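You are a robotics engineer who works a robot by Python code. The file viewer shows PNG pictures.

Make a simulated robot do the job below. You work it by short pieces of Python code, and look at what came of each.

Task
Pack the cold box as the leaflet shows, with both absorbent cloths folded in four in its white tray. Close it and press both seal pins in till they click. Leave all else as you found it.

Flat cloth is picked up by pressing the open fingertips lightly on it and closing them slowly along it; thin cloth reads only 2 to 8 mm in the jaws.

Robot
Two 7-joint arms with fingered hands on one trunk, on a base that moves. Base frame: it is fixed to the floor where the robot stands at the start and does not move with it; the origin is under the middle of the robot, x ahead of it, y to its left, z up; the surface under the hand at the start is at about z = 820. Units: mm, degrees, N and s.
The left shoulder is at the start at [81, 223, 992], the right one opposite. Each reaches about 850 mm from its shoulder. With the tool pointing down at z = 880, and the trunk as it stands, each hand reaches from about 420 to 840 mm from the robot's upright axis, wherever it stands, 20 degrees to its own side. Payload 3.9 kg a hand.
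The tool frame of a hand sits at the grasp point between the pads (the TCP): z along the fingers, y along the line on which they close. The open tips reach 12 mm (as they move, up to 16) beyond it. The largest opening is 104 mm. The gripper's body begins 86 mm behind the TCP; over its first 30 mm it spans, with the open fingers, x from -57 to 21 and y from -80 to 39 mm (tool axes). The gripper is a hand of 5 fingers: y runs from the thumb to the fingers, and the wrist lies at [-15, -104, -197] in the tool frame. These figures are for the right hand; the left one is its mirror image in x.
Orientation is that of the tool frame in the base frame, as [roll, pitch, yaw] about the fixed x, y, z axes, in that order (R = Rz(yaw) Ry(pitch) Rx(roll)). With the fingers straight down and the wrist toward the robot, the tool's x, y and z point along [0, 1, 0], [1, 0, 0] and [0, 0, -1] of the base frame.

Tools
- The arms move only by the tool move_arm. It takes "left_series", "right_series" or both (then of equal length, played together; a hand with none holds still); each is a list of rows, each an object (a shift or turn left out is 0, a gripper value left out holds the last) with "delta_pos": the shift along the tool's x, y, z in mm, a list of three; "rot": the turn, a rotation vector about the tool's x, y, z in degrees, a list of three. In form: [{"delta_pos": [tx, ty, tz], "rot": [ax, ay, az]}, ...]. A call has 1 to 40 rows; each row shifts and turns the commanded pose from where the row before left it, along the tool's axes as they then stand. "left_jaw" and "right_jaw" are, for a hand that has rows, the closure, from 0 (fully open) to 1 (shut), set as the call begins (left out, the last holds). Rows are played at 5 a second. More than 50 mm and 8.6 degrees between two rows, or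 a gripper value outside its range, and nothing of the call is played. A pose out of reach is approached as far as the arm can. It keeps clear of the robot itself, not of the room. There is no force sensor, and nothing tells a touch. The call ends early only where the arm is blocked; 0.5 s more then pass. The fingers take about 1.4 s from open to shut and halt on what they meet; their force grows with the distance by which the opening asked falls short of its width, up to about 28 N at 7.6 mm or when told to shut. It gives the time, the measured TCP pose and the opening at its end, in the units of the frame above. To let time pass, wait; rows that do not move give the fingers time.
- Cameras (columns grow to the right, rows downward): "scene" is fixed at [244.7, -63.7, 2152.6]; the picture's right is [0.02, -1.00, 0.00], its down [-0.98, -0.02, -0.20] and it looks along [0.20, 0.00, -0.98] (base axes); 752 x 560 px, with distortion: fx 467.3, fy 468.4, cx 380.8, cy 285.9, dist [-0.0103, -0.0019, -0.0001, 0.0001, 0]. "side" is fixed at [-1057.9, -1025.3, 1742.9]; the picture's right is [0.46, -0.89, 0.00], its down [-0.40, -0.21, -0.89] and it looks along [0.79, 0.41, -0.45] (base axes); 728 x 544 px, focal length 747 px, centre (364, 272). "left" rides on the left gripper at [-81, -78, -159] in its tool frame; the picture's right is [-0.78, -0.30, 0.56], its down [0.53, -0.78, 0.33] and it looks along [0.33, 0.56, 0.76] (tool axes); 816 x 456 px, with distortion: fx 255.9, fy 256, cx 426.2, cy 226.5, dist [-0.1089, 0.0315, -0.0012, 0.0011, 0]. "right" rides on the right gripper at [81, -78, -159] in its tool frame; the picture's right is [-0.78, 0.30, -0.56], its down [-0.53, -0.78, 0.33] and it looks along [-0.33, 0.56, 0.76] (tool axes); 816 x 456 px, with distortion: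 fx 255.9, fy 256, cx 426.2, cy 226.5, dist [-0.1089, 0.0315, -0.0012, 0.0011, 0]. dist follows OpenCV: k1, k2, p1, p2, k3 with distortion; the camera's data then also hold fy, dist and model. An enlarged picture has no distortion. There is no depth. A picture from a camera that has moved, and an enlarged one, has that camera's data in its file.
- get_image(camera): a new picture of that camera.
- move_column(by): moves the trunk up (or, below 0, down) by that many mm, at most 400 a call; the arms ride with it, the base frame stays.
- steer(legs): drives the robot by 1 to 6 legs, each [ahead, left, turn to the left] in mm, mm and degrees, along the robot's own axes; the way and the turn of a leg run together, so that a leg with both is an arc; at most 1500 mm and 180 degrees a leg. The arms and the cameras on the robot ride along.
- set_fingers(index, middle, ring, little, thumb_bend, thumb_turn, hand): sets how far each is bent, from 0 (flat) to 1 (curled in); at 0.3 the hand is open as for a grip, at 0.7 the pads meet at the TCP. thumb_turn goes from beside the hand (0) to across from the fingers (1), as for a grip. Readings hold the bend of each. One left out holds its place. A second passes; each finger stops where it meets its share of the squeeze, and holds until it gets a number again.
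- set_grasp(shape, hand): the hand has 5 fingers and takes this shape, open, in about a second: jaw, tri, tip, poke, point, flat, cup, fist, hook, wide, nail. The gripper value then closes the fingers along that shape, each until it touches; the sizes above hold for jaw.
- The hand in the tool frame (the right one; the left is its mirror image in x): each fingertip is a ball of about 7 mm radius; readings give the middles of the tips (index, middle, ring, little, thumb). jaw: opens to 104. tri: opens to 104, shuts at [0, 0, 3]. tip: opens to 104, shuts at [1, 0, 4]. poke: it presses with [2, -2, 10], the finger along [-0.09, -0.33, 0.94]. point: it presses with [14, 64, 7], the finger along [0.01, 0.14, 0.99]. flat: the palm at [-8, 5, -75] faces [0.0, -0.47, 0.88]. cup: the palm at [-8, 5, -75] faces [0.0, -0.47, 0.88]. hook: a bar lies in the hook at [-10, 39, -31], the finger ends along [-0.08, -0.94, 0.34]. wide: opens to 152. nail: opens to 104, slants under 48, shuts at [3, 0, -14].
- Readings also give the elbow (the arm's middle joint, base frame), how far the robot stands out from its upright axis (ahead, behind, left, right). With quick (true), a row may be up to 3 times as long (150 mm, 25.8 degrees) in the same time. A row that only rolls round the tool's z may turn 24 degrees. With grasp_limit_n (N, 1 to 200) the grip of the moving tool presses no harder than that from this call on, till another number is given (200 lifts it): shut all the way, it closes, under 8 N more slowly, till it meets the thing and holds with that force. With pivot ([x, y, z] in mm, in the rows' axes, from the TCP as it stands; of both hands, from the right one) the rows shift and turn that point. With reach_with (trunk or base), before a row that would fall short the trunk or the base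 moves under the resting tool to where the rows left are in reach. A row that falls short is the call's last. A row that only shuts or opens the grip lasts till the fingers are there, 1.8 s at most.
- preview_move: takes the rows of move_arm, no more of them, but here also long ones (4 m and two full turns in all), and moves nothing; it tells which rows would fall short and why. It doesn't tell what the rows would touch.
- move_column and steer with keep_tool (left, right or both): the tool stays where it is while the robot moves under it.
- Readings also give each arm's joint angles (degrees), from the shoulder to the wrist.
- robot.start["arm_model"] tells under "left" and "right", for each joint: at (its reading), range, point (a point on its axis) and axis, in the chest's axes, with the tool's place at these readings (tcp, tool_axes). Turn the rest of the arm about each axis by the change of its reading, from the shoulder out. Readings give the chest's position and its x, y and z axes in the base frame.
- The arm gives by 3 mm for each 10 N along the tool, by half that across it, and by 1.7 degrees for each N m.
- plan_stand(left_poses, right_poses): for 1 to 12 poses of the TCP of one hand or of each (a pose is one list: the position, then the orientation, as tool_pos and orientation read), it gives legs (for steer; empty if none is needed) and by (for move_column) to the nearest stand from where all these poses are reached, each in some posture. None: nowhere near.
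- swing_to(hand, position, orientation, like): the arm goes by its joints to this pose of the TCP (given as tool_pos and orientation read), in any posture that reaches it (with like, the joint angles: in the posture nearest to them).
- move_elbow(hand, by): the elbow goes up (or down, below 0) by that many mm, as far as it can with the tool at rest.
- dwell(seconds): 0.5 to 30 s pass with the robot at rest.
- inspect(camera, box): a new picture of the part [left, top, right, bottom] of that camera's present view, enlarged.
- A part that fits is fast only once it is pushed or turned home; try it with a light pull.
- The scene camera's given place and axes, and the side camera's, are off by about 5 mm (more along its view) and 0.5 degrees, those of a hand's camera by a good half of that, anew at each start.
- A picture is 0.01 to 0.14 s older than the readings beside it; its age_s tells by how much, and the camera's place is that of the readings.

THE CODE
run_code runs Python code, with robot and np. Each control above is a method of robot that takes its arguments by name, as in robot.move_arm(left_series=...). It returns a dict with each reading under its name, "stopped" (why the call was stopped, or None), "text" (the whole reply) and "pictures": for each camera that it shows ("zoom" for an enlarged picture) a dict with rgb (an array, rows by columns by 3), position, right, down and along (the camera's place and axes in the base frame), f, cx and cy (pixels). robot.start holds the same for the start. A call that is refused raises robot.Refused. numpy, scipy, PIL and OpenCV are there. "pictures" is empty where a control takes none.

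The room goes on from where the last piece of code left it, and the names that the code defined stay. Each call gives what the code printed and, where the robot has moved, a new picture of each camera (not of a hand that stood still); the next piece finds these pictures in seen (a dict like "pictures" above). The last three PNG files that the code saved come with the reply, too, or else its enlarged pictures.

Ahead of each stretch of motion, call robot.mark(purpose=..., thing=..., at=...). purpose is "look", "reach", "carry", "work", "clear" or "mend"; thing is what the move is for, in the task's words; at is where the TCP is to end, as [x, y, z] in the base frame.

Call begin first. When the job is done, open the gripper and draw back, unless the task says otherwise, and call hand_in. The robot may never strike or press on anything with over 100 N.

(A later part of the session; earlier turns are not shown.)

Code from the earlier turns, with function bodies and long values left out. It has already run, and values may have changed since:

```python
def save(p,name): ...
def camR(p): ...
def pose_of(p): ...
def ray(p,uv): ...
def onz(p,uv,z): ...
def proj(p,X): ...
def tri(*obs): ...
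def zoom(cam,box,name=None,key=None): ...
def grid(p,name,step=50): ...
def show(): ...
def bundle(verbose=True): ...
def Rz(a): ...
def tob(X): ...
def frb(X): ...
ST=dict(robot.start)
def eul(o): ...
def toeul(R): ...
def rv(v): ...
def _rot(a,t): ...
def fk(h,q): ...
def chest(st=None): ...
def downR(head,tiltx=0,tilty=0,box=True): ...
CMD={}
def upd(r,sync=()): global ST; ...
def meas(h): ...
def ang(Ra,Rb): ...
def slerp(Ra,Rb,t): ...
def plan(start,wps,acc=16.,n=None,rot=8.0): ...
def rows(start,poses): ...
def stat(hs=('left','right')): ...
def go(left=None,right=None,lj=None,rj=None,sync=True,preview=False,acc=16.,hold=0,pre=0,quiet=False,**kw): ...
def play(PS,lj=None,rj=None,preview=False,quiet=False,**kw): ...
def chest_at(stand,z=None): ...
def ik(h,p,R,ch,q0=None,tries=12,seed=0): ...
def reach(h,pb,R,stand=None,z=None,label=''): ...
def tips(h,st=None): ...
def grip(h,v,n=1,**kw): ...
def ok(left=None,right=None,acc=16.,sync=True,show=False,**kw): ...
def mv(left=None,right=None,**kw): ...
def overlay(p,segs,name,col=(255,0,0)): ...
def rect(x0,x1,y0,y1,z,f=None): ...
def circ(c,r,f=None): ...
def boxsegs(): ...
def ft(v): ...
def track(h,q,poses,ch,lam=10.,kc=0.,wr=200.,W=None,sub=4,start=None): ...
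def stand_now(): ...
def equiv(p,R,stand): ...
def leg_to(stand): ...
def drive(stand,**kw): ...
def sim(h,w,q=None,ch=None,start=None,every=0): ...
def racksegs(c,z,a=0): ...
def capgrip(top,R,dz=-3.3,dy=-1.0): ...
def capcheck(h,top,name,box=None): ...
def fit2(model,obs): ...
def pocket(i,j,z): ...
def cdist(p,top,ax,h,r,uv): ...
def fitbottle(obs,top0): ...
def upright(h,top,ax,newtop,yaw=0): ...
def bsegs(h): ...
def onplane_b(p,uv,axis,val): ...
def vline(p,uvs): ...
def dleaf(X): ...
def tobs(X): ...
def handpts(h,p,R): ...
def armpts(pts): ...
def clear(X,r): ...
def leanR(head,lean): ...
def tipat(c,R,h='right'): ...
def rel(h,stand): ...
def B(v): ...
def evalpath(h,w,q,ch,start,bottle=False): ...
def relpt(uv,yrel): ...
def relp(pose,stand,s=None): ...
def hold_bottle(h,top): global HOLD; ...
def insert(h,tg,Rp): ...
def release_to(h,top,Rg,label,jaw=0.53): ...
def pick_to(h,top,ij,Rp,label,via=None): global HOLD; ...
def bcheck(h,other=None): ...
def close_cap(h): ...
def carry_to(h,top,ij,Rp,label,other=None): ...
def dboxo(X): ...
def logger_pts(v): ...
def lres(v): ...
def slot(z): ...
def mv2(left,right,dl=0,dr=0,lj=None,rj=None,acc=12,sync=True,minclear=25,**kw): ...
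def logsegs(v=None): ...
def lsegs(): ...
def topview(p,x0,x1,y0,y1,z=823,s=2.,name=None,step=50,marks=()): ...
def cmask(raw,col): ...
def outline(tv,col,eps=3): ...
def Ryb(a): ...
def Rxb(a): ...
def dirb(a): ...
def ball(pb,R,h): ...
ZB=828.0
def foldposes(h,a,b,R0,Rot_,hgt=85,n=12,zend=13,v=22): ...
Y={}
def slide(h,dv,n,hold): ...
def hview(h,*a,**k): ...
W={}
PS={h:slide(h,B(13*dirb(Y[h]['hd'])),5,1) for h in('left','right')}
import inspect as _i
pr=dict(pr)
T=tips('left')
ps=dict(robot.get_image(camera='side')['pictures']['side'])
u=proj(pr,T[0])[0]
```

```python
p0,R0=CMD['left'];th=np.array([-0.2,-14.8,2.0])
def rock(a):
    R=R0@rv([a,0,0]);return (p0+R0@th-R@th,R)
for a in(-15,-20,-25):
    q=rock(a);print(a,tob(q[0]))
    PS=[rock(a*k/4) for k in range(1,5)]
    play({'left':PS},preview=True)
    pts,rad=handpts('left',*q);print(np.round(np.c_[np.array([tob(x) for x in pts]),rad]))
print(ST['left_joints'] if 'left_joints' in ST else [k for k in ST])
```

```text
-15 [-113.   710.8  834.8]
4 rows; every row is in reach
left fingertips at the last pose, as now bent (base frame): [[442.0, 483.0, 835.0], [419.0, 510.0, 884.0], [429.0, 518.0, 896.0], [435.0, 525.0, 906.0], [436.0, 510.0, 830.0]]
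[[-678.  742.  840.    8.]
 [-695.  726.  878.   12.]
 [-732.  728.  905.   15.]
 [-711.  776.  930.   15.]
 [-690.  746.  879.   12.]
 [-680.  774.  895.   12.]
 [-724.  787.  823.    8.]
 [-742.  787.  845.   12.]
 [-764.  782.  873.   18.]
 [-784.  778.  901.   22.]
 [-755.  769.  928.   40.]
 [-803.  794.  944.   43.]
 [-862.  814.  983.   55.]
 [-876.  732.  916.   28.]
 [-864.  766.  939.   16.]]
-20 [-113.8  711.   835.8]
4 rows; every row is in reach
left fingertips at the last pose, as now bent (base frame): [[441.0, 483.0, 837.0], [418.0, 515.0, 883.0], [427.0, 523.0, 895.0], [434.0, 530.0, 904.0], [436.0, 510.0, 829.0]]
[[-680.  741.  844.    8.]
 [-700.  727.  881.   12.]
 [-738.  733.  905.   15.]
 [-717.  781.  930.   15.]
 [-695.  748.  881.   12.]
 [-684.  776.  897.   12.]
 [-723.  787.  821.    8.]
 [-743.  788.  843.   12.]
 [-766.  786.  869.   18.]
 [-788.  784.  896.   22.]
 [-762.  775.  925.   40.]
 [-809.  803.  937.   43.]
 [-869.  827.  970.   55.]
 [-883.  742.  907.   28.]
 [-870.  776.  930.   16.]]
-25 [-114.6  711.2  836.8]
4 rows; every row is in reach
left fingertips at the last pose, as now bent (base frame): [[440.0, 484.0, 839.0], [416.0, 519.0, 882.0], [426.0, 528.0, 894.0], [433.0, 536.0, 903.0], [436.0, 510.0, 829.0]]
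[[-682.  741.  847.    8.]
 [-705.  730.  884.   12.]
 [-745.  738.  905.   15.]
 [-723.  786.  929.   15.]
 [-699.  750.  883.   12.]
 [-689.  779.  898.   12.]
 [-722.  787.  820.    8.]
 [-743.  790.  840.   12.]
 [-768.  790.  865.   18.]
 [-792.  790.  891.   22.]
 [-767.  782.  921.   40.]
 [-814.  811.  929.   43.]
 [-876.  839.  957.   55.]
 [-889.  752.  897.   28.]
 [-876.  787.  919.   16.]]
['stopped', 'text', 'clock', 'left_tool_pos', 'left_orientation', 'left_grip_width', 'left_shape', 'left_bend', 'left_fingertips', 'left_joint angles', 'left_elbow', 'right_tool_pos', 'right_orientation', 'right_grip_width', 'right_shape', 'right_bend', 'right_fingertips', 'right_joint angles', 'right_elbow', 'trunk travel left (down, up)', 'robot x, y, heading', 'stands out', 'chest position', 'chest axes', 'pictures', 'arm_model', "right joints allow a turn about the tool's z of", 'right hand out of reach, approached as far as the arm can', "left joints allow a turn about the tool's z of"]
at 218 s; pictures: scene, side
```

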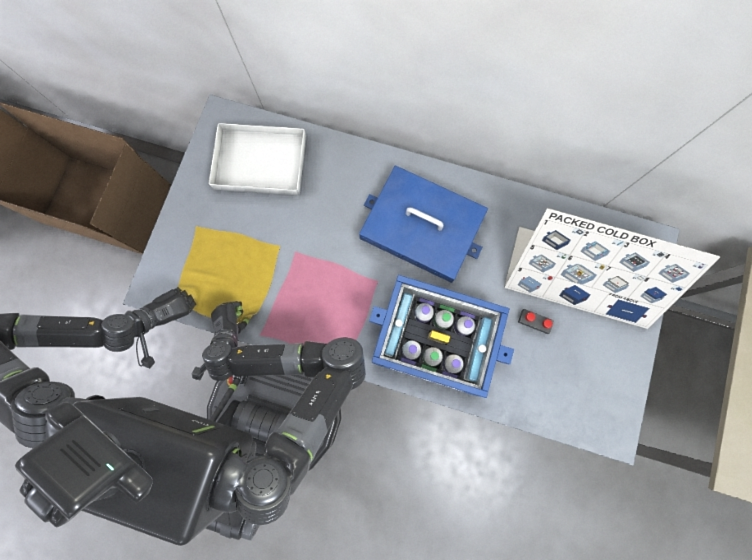

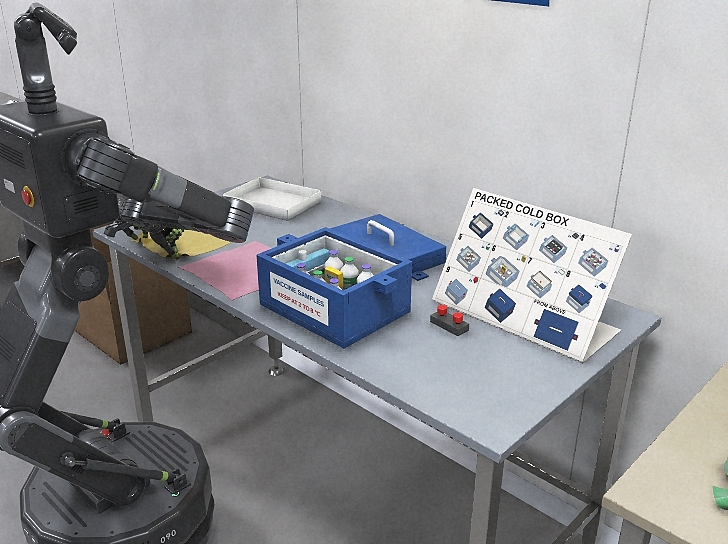

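```python
robot.mark(purpose='mend',thing='yellow absorbent cloth (near left corner)',at=[float(x) for x in rock(-3)[0]])
play({'left':[rock(a) for a in(-5,-12,-19,-24)]},quiet=True)
r=upd(robot.set_fingers(index=0.38,hand='left'));print(r['left_bend'],r['left_fingertips'])
play({'left':[rock(a) for a in(-19,-12,-6,-2.5)]})
print(tobs(tips('left')).round(1))
zoom('left',[370,190,560,360],'a.png','l_now')
zoom('right',[330,30,470,130],'b.png','r_l')
zoom('side',[99,203,189,273],'c.png','sd_now')
```

```text
[0.53, 0.94, 0.96, 0.97, 0.63, 1.0] [[-3.5, 25.9, 7.1], [8.1, -3.2, -47.7], [24.4, -6.7, -56.7], [36.6, -7.8, -63.0], [0.6, -13.7, 1.7]]
left base [439.2 495.9 833.5] box [-112.   710.7  833.5] ori [174.8 -25.   21.6] | off cmd [-0.6  0.2  1.5] 0.3 deg | w 33.2 fingers [0.47, 0.94, 0.96, 0.97, 0.64, 1.0] 
   q [32.0, 74.6, -84.4, 134.7, -10.4, -40.7, 40.3] elbow(box) [-341.6 1018.1 1141. ]
t 222.3 robot(box) [-419.6  484.8] -0.5 chest [58.6, 373.1, 1230.3] stopped None
[[ -93.7  682.1  827.6]
 [-126.5  708.9  879.7]
 [-120.4  719.1  894.4]
 [-114.7  725.6  905.2]
 [-118.9  721.6  831.1]]
at 222 s; pictures: scene, left, side, a.png, b.png, c.png
```

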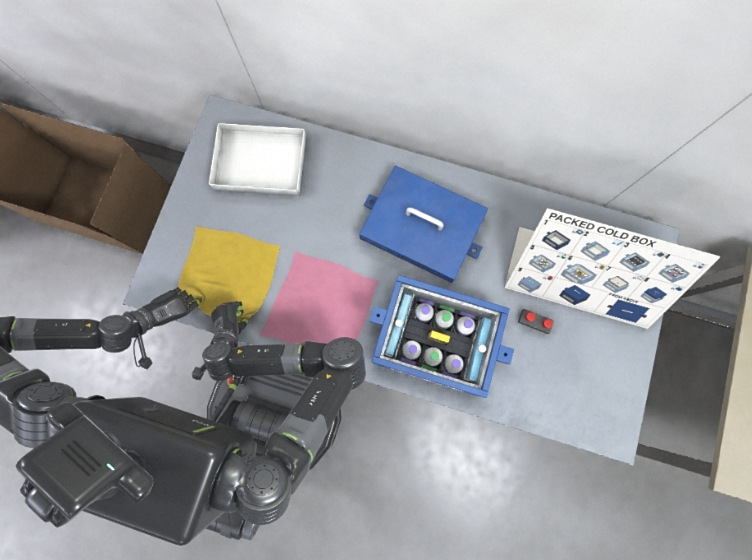

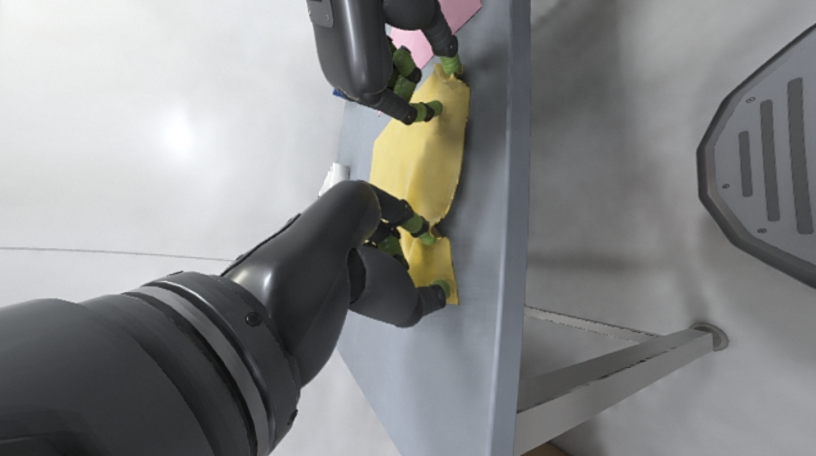

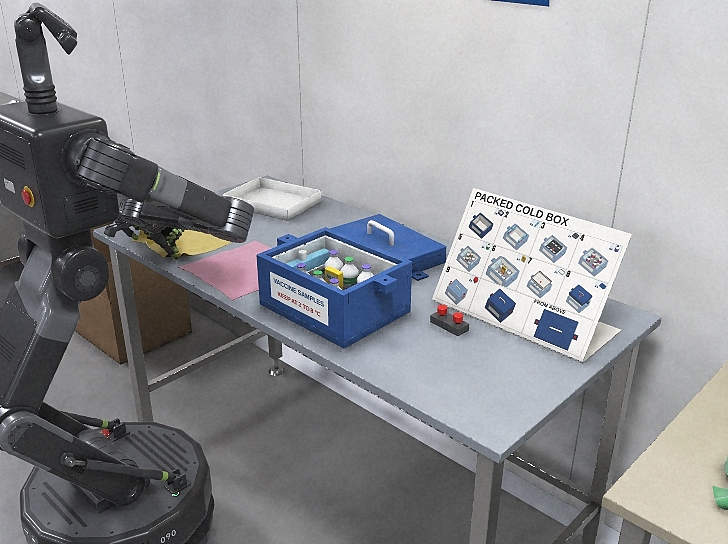

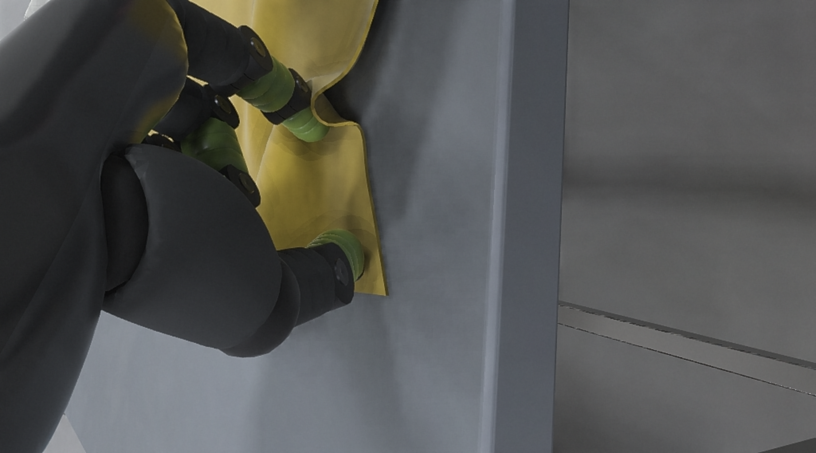

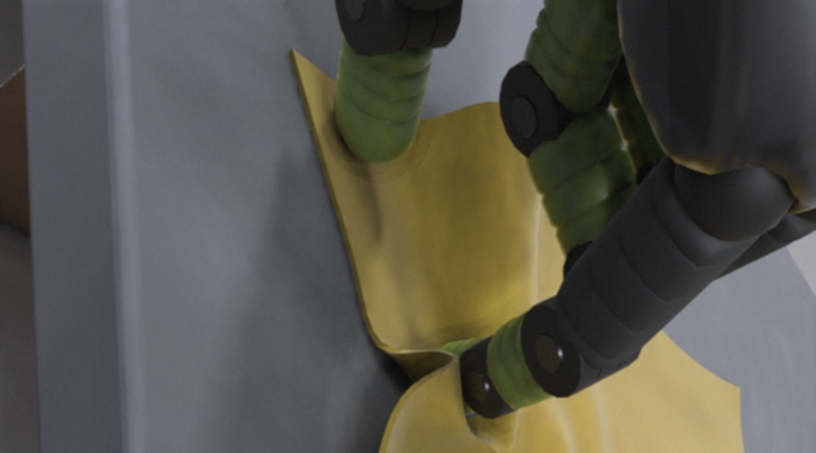

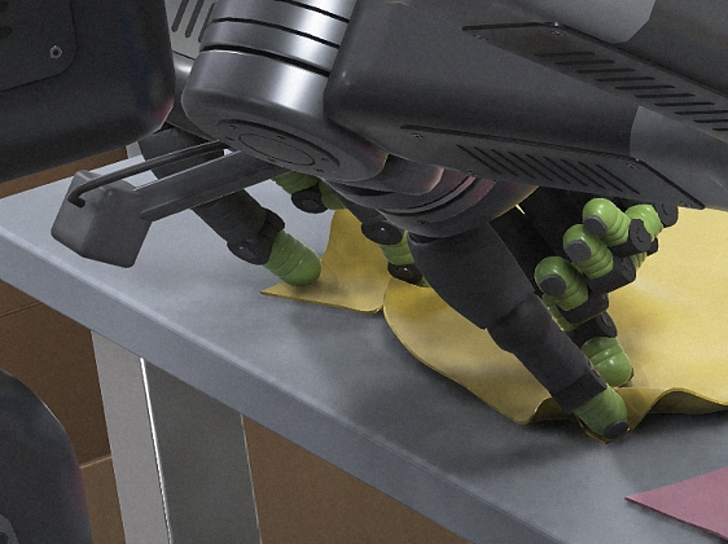

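```python
ft=np.array(ST['left_fingertips']);print(ft[[0,4]])
pc,Rc=CMD['left'];ix=ft[0]
R1=Rc@rv([-4.2,0,0]);p1=pc+Rc@ix-R1@ix-[0,0,0.5]
robot.mark(purpose='mend',thing='yellow absorbent cloth (near left corner)',at=[float(x) for x in p1])
play({'left':[(p1,R1)]},quiet=True)
print(tobs(tips('left'))[[0,4]].round(1))
t_=ft[4];R2=R1@rv([4.0,0,0]);p2=p1+R1@t_-R2@t_
PS=[(p1+(p2-p1)*f,slerp(R1,R2,f)) for f in(0.2,0.45,0.7,1,1,1)]
play({'left':PS},lj=0.86)
print(ST['left_fingertips'],tobs(tips('left'))[[0,4]].round(1))
zoom('left',[370,190,560,360],'a.png','l_now')
zoom('right',[330,30,470,130],'b.png','r_l')
zoom('side',[99,203,189,273],'c.png','sd_now')
```

```text
[[ -5.3  33.3   7.1]
 [  0.1 -13.    1.5]]
[[ -92.6  678.4  829.4]
 [-117.6  723.2  829.5]]
left base [440.5 497.2 830.6] box [-111.1  712.3  830.6] ori [174.8 -25.   21.6] | off cmd [-0.7  0.9  2.2] 0.3 deg | w 15.2 tip [0.69, 0.97, 0.99, 0.99, 0.66, 1.0] 
   q [31.6, 74.5, -84.2, 134.1, -10.7, -40.2, 40.5] elbow(box) [-342.6 1017.8 1140. ]
t 224.8 robot(box) [-419.5  484.8] -0.5 chest [58.6, 373.5, 1230.3] stopped None
[[-1.0, 10.3, 2.0], [8.4, -4.0, -52.5], [25.0, -7.2, -61.1], [36.4, -8.3, -66.2], [0.3, -5.0, -0.3]] [[-105.1  703.8  829.2]
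 [-113.9  716.5  830.6]]
at 225 s; pictures: scene, left, side, a.png, b.png, c.png
```

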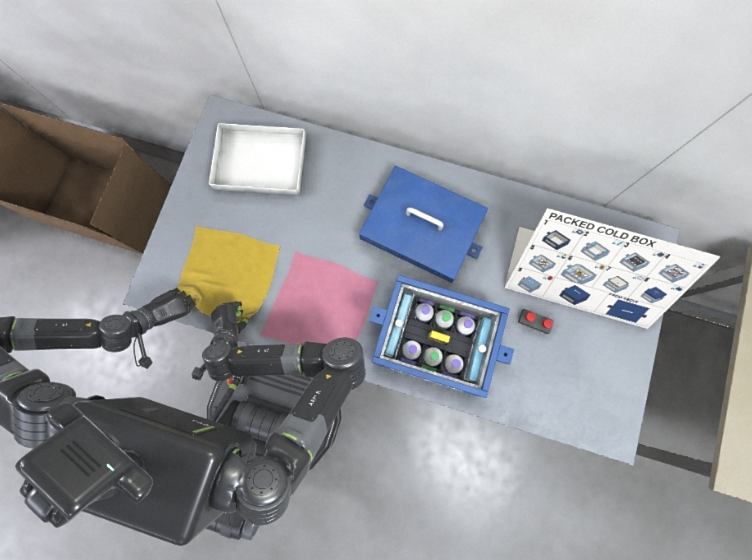

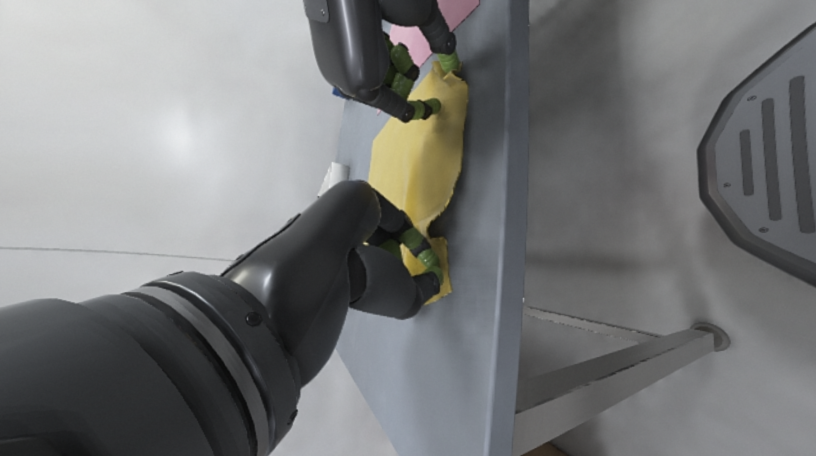

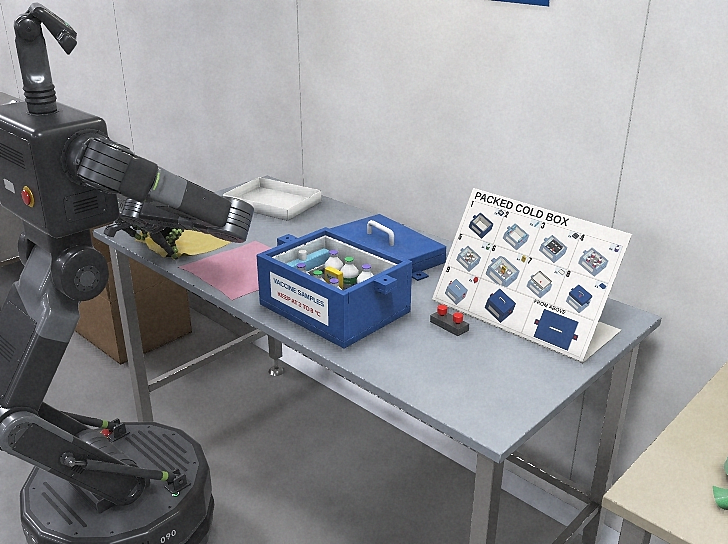

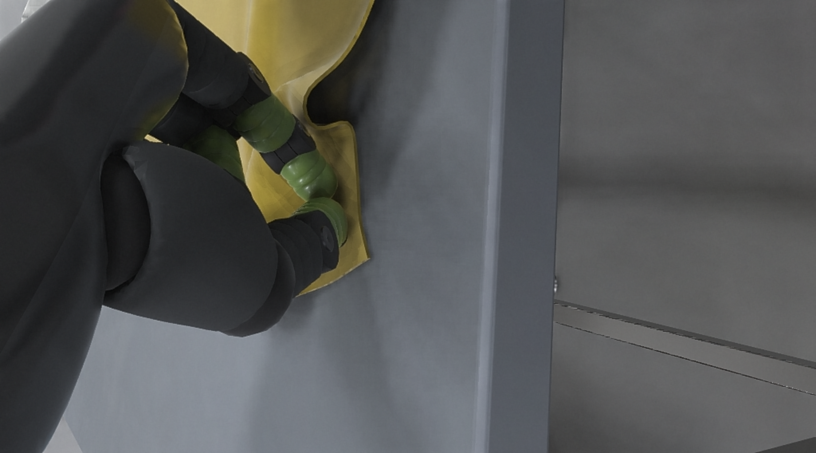

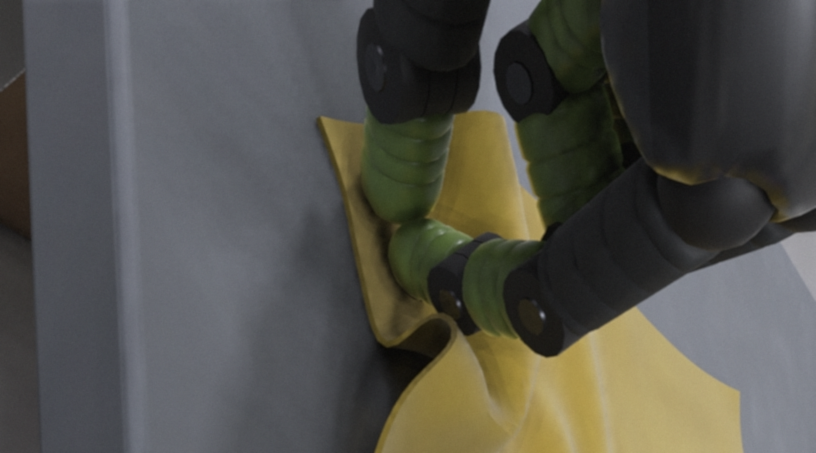

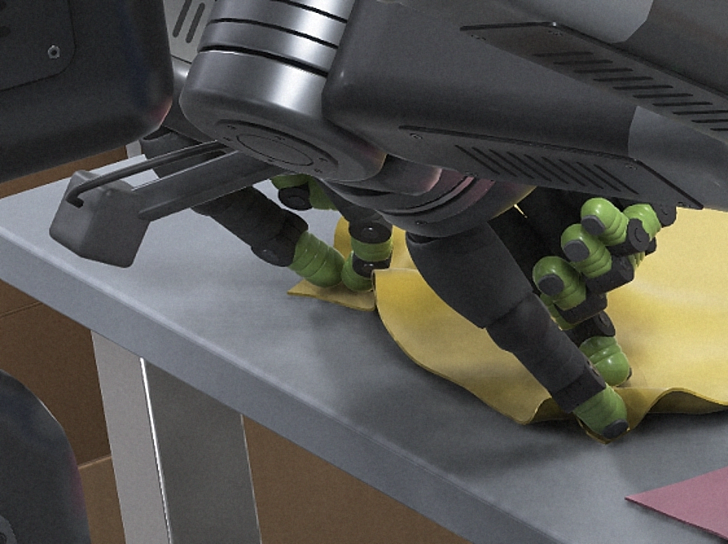

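```python
pc,Rc=CMD['left'];R3=R0@rv([-1.5,0,0]);p3=pc.copy();p3[2]=831.0
robot.mark(purpose='mend',thing='yellow absorbent cloth (near corners)',at=[float(x) for x in p3])
play({'left':[(p3,R3)]*9,'right':[CMD['right']]*9},lj=0.35,rj=1.0)
for h in('left','right'):print(h,ST[h+'_fingertips'],tobs(tips(h))[[0,4]].round(1))
zoom('left',[370,190,560,360],'a.png','l_now')
zoom('right',[290,190,480,360],'b.png','r_now')
zoom('side',[99,203,189,273],'c.png','sd_now')
```

```text
left base [440.1 498.1 834. ] box [-111.7  713.1  834. ] ori [176.6 -25.1  21.4] | off cmd [-1.1  1.8  3. ] 0.7 deg | w 68.6 tip [0.44, 0.93, 0.95, 0.96, 0.43, 1.0] 
   q [33.0, 74.2, -84.5, 135.0, -7.1, -42.6, 37.8] elbow(box) [-339.4 1017.7 1140. ]
right base [403.6 333.6 832.6] box [-101.1  544.9  832.6] ori [177.   25.1 125.8] | off cmd [-0.8  1.   1.2] 0.3 deg | w 0.0 tip [0.69, 1.0, 1.0, 1.0, 0.7, 1.0] 
   q [56.1, 13.1, -105.1, 116.5, 3.8, -83.0, 52.0] elbow(box) [-140.9  204.9 1043. ]
t 227.4 robot(box) [-419.6  484.8] -0.5 chest [57.9, 373.6, 1230.3] stopped None
left [[0.4, 40.3, 4.8], [9.3, -3.9, -46.8], [24.6, -6.4, -54.8], [35.2, -7.9, -61.3], [0.7, -43.4, 2.9]] [[ -85.9  681.8  832. ]
 [-135.7  749.1  829.3]]
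right [[1.6, 4.7, 4.4], [-8.2, -3.2, -56.7], [-24.0, -7.4, -63.5], [-35.7, -6.2, -69.0], [-3.2, -9.2, 4.3]] [[ -97.8  548.6  828.2]
 [-102.7  534.8  829.6]]
at 229 s; pictures: scene, right, left, side, a.png, b.png, c.png
```

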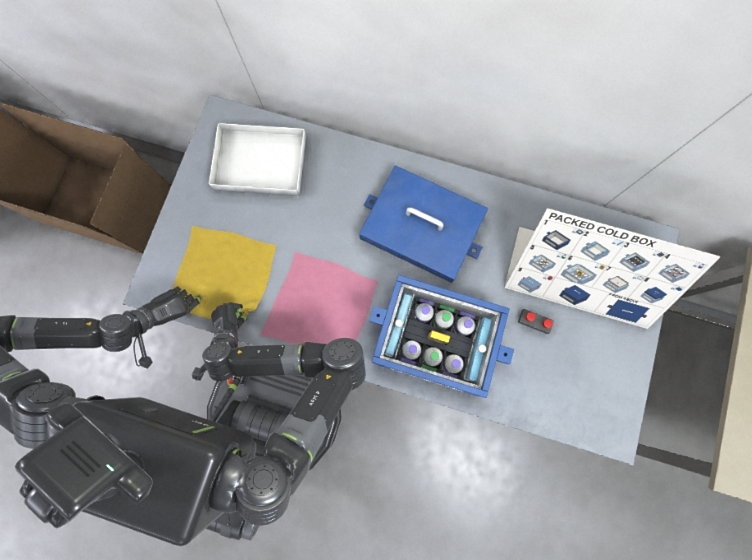

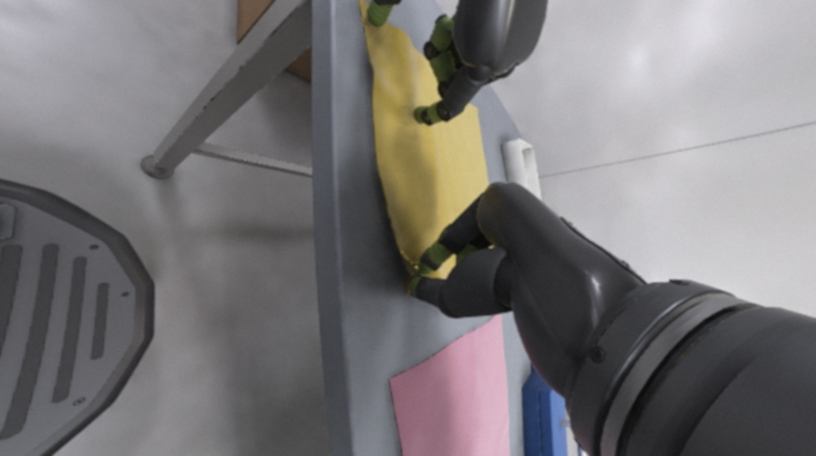

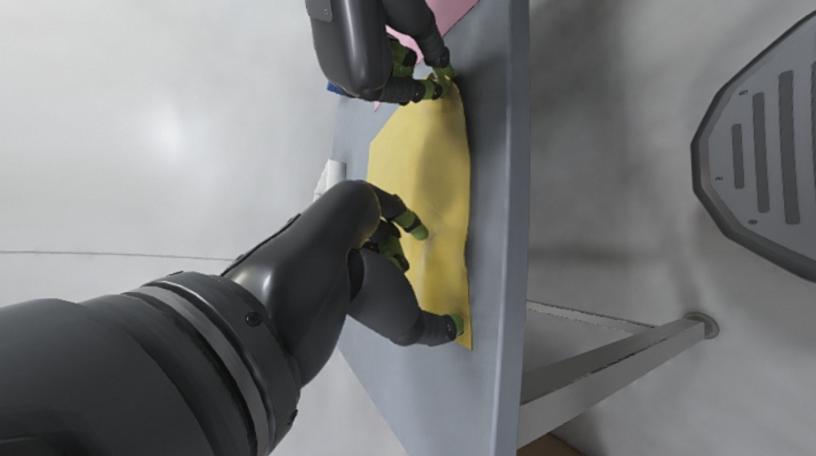

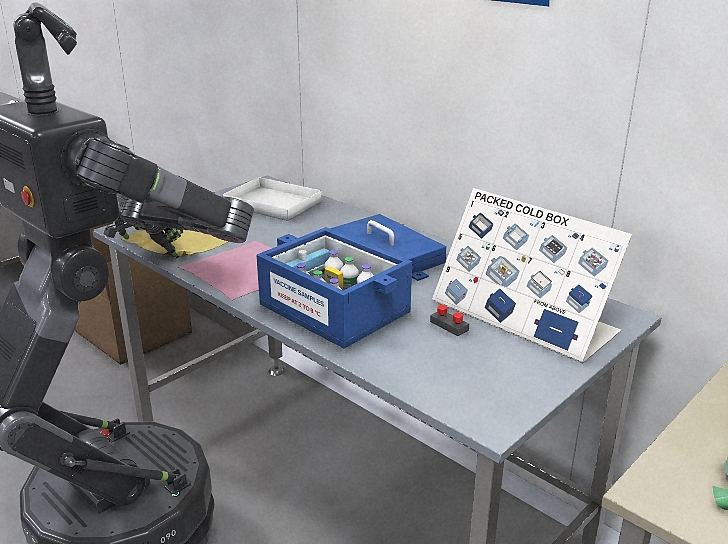

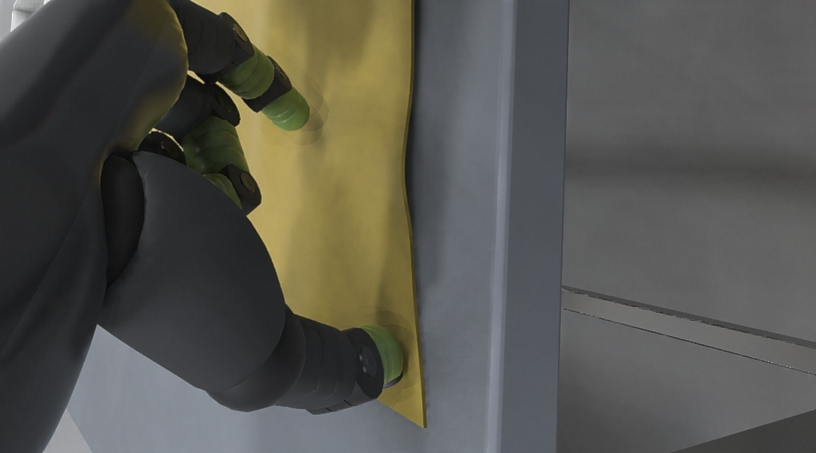

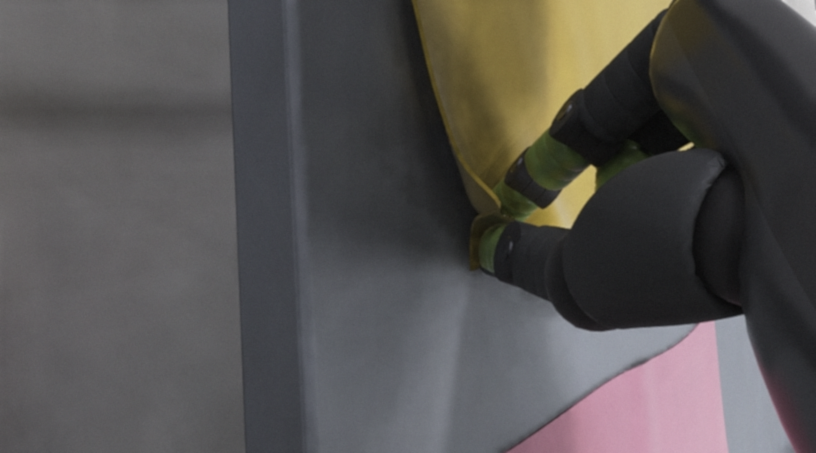

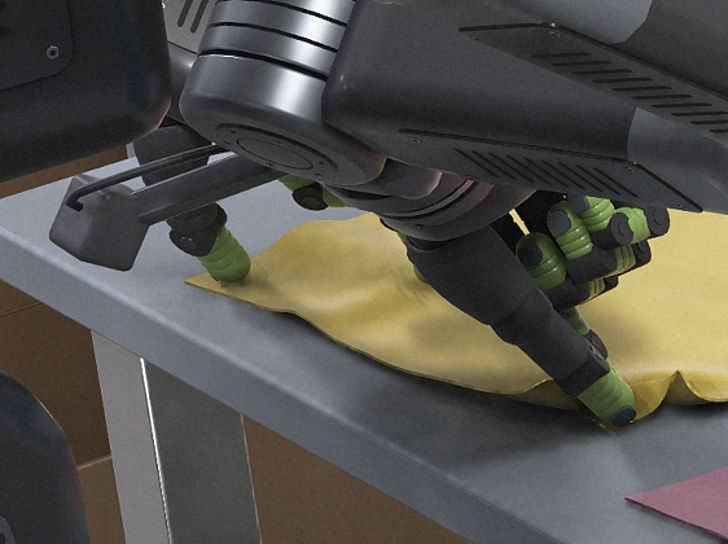

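```python
zoom('right',[375,250,445,300],'a.png','r_now')
zoom('left',[405,60,485,115],'b.png','l_r')
```

```text
at 233 s; pictures: a.png, b.png
```

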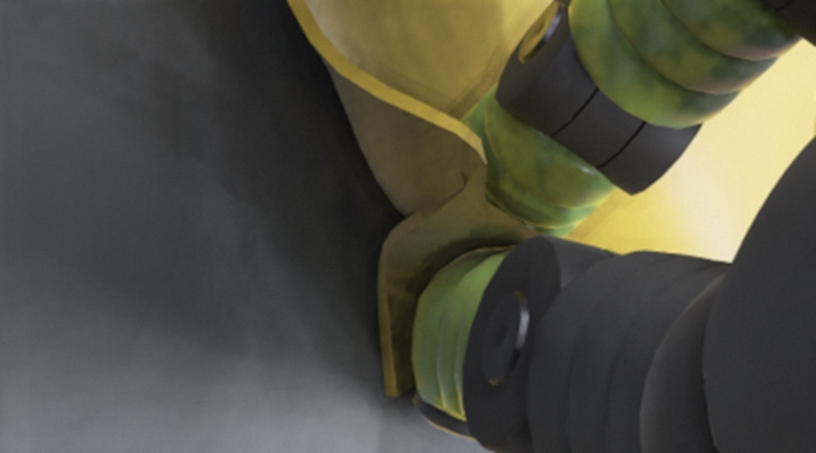

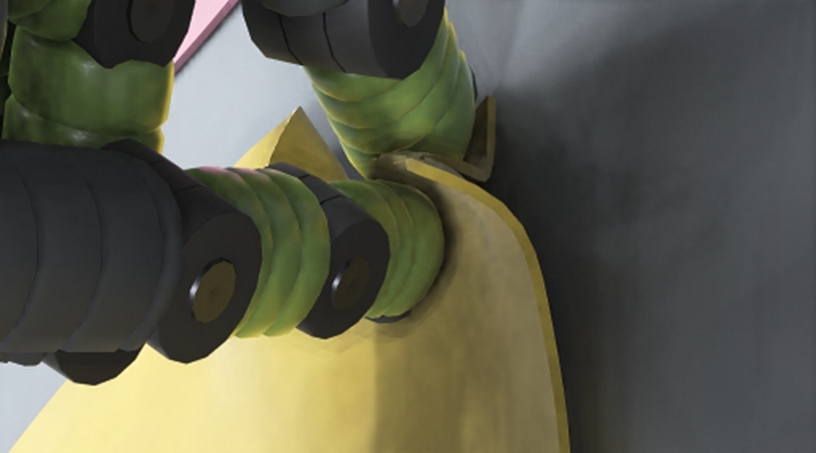

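```python
robot.mark(purpose='reach',thing='yellow absorbent cloth (near left corner)',at=[float(x) for x in CMD['left'][0]])
pc,Rc=CMD['left']
play({'left':[(pc+[0,0,0.5],Rc)]*10},lj=1.0)
for h in('left',):print(h,ST[h+'_fingertips'],tobs(tips(h))[[0,4]].round(1))
zoom('left',[405,250,475,300],'a.png','l_now')
zoom('right',[350,30,450,100],'b.png','r_l')
zoom('side',[99,203,189,273],'c.png','sd_now')
```

```text
left base [440.7 497.1 833.6] box [-110.9  712.3  833.6] ori [176.  -24.9  21.6] | off cmd [-0.5  0.8  2.1] 0.3 deg | w 0.0 tip [0.71, 0.93, 0.95, 0.96, 0.7, 1.0] 
   q [32.8, 74.2, -84.3, 134.8, -7.8, -42.1, 38.5] elbow(box) [-339.4 1017.7 1140. ]
t 236.3 robot(box) [-419.6  484.8] -0.5 chest [58.3, 373.5, 1230.3] stopped None
left [[-3.2, -1.2, 2.2], [9.3, -3.9, -46.8], [24.6, -6.4, -54.8], [35.2, -7.9, -61.3], [2.6, -14.2, 5.2]] [[-113.   711.9  830.2]
 [-115.4  726.2  829.1]]
at 238 s; pictures: scene, left, side, a.png, b.png, c.png
```

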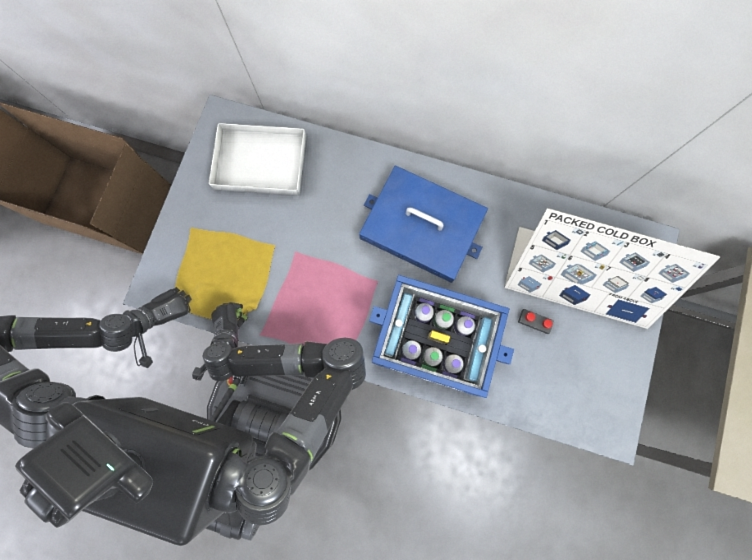

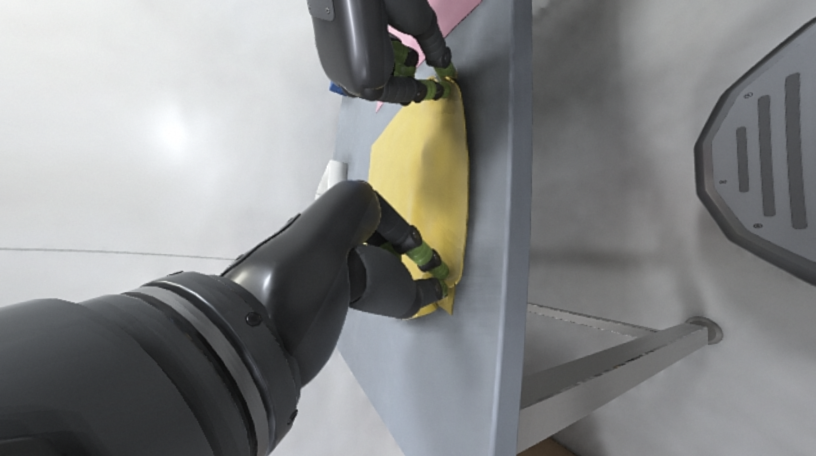

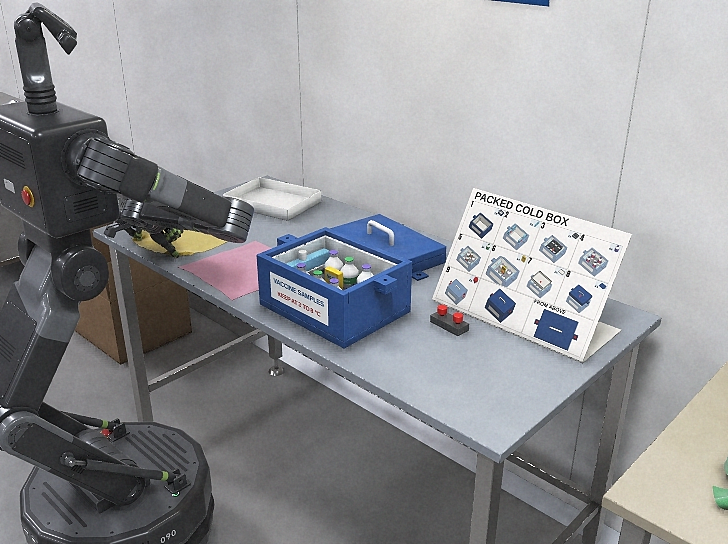

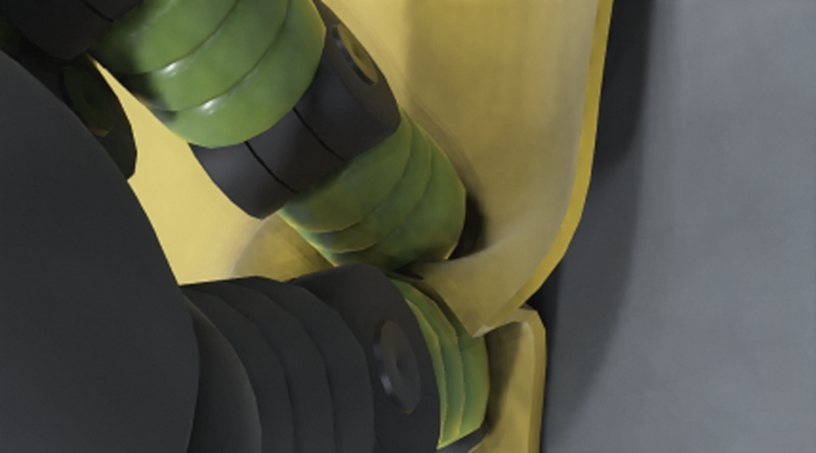

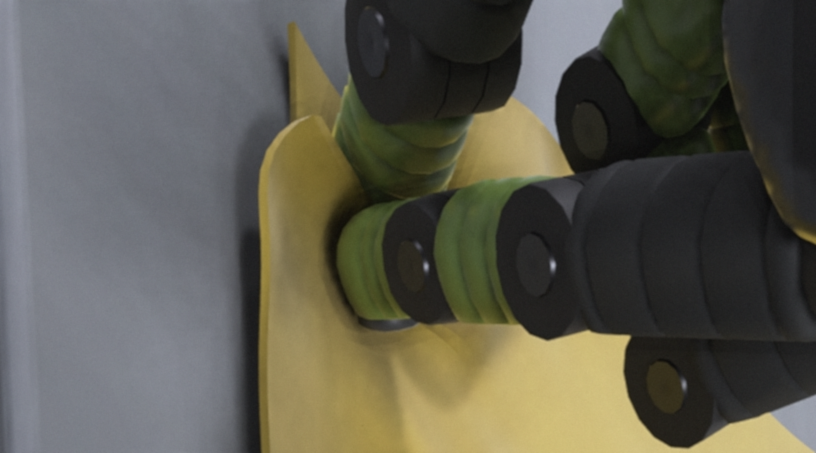

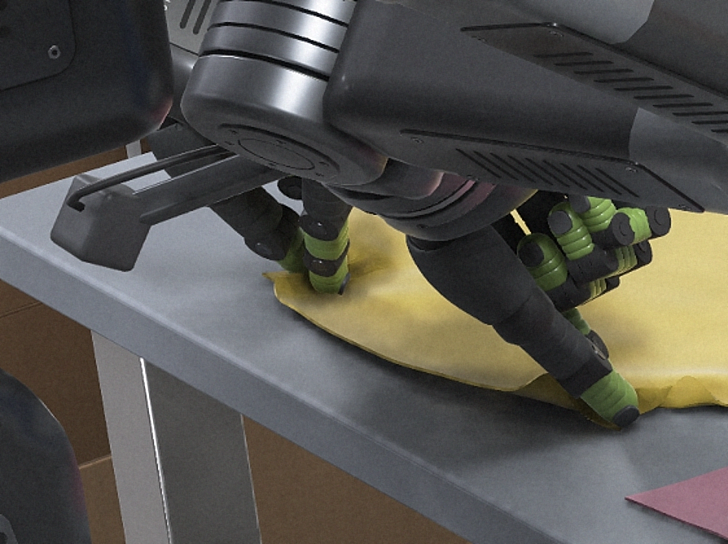

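```python
p=zoom('scene',[160,210,400,390],None,'s_now')
tv=topview(p,-200,200,180,820,name='a.png',marks=list(tobs(tips('left'))[[0,4]])+list(tobs(tips('right'))[[0,4]]))
c=outline(tv,'y')
print(Y, ZB)
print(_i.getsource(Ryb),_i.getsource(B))
```

```text
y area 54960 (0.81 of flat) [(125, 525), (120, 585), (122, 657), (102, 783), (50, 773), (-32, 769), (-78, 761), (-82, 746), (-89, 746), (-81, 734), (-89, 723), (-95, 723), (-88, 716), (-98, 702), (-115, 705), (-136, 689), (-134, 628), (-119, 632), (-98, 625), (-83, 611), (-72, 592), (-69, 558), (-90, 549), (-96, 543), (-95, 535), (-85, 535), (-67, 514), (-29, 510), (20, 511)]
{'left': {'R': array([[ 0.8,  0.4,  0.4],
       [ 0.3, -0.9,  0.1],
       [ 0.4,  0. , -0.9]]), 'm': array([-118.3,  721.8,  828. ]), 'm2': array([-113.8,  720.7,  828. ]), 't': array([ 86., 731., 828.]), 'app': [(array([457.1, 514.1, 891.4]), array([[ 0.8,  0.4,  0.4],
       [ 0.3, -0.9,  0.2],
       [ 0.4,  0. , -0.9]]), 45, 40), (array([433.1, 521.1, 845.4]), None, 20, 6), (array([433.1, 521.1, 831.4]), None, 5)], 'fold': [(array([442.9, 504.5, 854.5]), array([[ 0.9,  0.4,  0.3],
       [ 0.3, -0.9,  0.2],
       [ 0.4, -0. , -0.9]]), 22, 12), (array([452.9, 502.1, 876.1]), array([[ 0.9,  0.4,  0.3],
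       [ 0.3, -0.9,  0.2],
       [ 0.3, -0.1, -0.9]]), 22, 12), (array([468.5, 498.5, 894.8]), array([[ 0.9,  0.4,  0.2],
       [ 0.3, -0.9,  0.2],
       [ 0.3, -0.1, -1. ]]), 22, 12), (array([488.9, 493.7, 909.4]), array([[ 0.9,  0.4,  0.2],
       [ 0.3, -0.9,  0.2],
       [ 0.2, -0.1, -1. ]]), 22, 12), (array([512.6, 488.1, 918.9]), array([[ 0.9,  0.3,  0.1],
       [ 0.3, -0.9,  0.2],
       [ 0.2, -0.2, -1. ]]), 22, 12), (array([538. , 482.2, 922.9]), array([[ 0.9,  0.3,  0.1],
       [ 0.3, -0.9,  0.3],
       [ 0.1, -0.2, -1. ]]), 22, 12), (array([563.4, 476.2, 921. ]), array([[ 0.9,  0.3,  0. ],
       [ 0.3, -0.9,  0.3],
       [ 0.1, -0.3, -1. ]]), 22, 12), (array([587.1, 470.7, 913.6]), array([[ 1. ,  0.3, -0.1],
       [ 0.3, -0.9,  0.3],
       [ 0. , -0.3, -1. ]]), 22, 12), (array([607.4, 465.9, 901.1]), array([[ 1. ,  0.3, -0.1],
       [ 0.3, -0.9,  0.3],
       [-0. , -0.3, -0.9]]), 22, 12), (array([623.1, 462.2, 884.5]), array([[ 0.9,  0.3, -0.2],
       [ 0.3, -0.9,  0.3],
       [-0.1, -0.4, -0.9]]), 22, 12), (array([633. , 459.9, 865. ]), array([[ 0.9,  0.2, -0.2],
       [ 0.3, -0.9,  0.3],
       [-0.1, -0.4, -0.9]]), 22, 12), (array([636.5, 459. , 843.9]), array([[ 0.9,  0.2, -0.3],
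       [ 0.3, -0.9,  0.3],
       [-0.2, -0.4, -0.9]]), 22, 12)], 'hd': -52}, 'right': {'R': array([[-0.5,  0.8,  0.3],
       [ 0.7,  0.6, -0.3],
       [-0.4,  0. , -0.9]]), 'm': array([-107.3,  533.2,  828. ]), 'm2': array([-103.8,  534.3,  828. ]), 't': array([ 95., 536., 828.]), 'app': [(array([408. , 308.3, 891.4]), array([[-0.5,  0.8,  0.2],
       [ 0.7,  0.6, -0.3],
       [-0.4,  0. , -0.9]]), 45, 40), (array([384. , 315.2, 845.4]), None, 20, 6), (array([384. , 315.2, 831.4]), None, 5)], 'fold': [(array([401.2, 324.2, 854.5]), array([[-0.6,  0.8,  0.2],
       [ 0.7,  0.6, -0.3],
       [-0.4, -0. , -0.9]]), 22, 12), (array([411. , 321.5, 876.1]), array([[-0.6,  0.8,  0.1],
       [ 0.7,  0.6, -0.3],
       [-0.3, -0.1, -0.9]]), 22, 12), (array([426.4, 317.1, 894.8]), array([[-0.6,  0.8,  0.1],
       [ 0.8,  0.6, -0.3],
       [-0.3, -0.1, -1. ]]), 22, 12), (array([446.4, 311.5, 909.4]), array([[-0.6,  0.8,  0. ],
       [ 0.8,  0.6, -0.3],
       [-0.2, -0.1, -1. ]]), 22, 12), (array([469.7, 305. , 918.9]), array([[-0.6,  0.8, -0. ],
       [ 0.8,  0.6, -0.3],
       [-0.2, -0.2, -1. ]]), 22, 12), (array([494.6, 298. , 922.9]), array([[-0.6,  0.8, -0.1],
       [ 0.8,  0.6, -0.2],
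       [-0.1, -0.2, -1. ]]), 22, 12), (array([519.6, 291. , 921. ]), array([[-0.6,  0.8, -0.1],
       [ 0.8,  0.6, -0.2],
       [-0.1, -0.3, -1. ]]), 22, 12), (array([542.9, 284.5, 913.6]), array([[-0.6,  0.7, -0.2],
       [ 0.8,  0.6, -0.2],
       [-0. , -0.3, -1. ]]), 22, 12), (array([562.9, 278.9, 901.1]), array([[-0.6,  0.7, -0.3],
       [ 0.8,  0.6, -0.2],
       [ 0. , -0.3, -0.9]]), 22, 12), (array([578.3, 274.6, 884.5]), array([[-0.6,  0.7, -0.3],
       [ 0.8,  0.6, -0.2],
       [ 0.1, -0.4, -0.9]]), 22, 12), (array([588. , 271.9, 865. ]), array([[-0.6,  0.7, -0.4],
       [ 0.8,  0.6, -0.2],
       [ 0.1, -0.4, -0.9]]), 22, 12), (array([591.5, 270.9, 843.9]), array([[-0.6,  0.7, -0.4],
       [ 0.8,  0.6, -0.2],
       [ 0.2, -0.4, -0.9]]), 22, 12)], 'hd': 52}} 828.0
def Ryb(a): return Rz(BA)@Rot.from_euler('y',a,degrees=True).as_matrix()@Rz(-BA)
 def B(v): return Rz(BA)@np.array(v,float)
at 238 s; pictures: a.png
```

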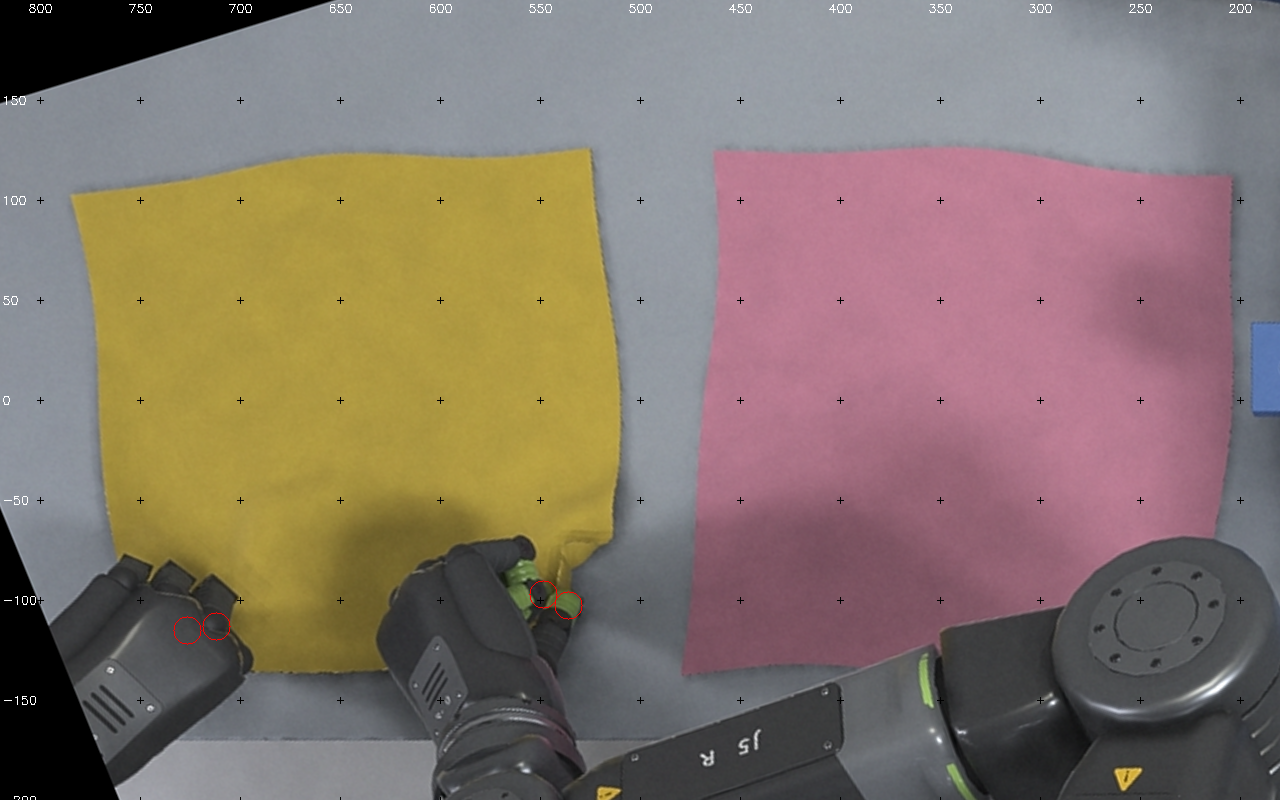

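```python
TG={'left':np.array([64,742,828.]),'right':np.array([90,559,828.])}
FW={}
for h in TG:
    p,R=meas(h);a=tob(p+R@[0,0,3.5]);a[2]=828
    FW[h]=foldposes(h,a,TG[h],Y[h]['R'],lambda f:Ryb(42*f),hgt=85)
print(ok(FW['left'],FW['right'],acc=10,show=True))
robot.mark(purpose='work',thing='yellow absorbent cloth (first fold)',at=[float(x) for x in FW['right'][-1][0]])
mv(left=FW['left'][:3],right=FW['right'][:3],acc=10)
for h in TG:print(h,ST[h+'_fingertips'])
zoom('left',[370,190,560,360],'a.png','l_now')
zoom('right',[290,190,480,360],'b.png','r_now')
zoom('side',[110,180,230,275],'c.png','sd_now')
```

```text
PREVIEW 15 rows: every row is in reach
left fingertips at the last pose, as now bent (base frame): [[612.0, 475.0, 841.0], [641.0, 463.0, 896.0], [657.0, 469.0, 900.0], [670.0, 471.0, 903.0], [617.0, 488.0, 843.0]]
right fingertips at the last pose, as now bent (base frame): [[594.0, 298.0, 838.0], [620.0, 294.0, 896.0], [632.0, 281.0, 899.0], [640.0, 271.0, 903.0], [588.0, 286.0, 842.0]]
True
left base [468.4 493.  893.8] box [-83.1 716.  893.8] ori [-176.   -16.7   19.6] | off cmd [ 0.9 -0.7 -1. ] 0.2 deg | w 0.0 tip [0.71, 0.97, 0.99, 1.0, 0.7, 1.0] 
   q [51.4, 74.9, -80.8, 136.5, 36.0, -49.3, 17.0] elbow(box) [-315.9 1019.3 1167. ]
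right base [434.1 327.1 893.7] box [-70.  547.1 893.7] ori [-175.8   16.7  128.4] | off cmd [ 1.8 -0.2 -1.1] 0.2 deg | w 0.0 tip [0.69, 0.98, 0.99, 1.0, 0.7, 1.0] 
   q [64.6, 14.4, -93.0, 116.4, 28.7, -81.1, 44.0] elbow(box) [-115.8  197.6 1089. ]
t 239.3 robot(box) [-419.6  484.8] -0.5 chest [59.7, 373.1, 1230.1] stopped None
left [[-1.4, -1.6, 3.2], [9.7, -2.7, -54.0], [24.8, -6.2, -61.6], [36.1, -6.4, -66.4], [3.6, -11.3, 3.6]]
right [[1.6, 4.7, 4.4], [-8.2, -3.7, -54.4], [-24.9, -5.8, -61.5], [-36.7, -6.9, -66.8], [-2.1, -9.9, 4.4]]
at 240 s; pictures: scene, right, left, side, a.png, b.png, c.png
```

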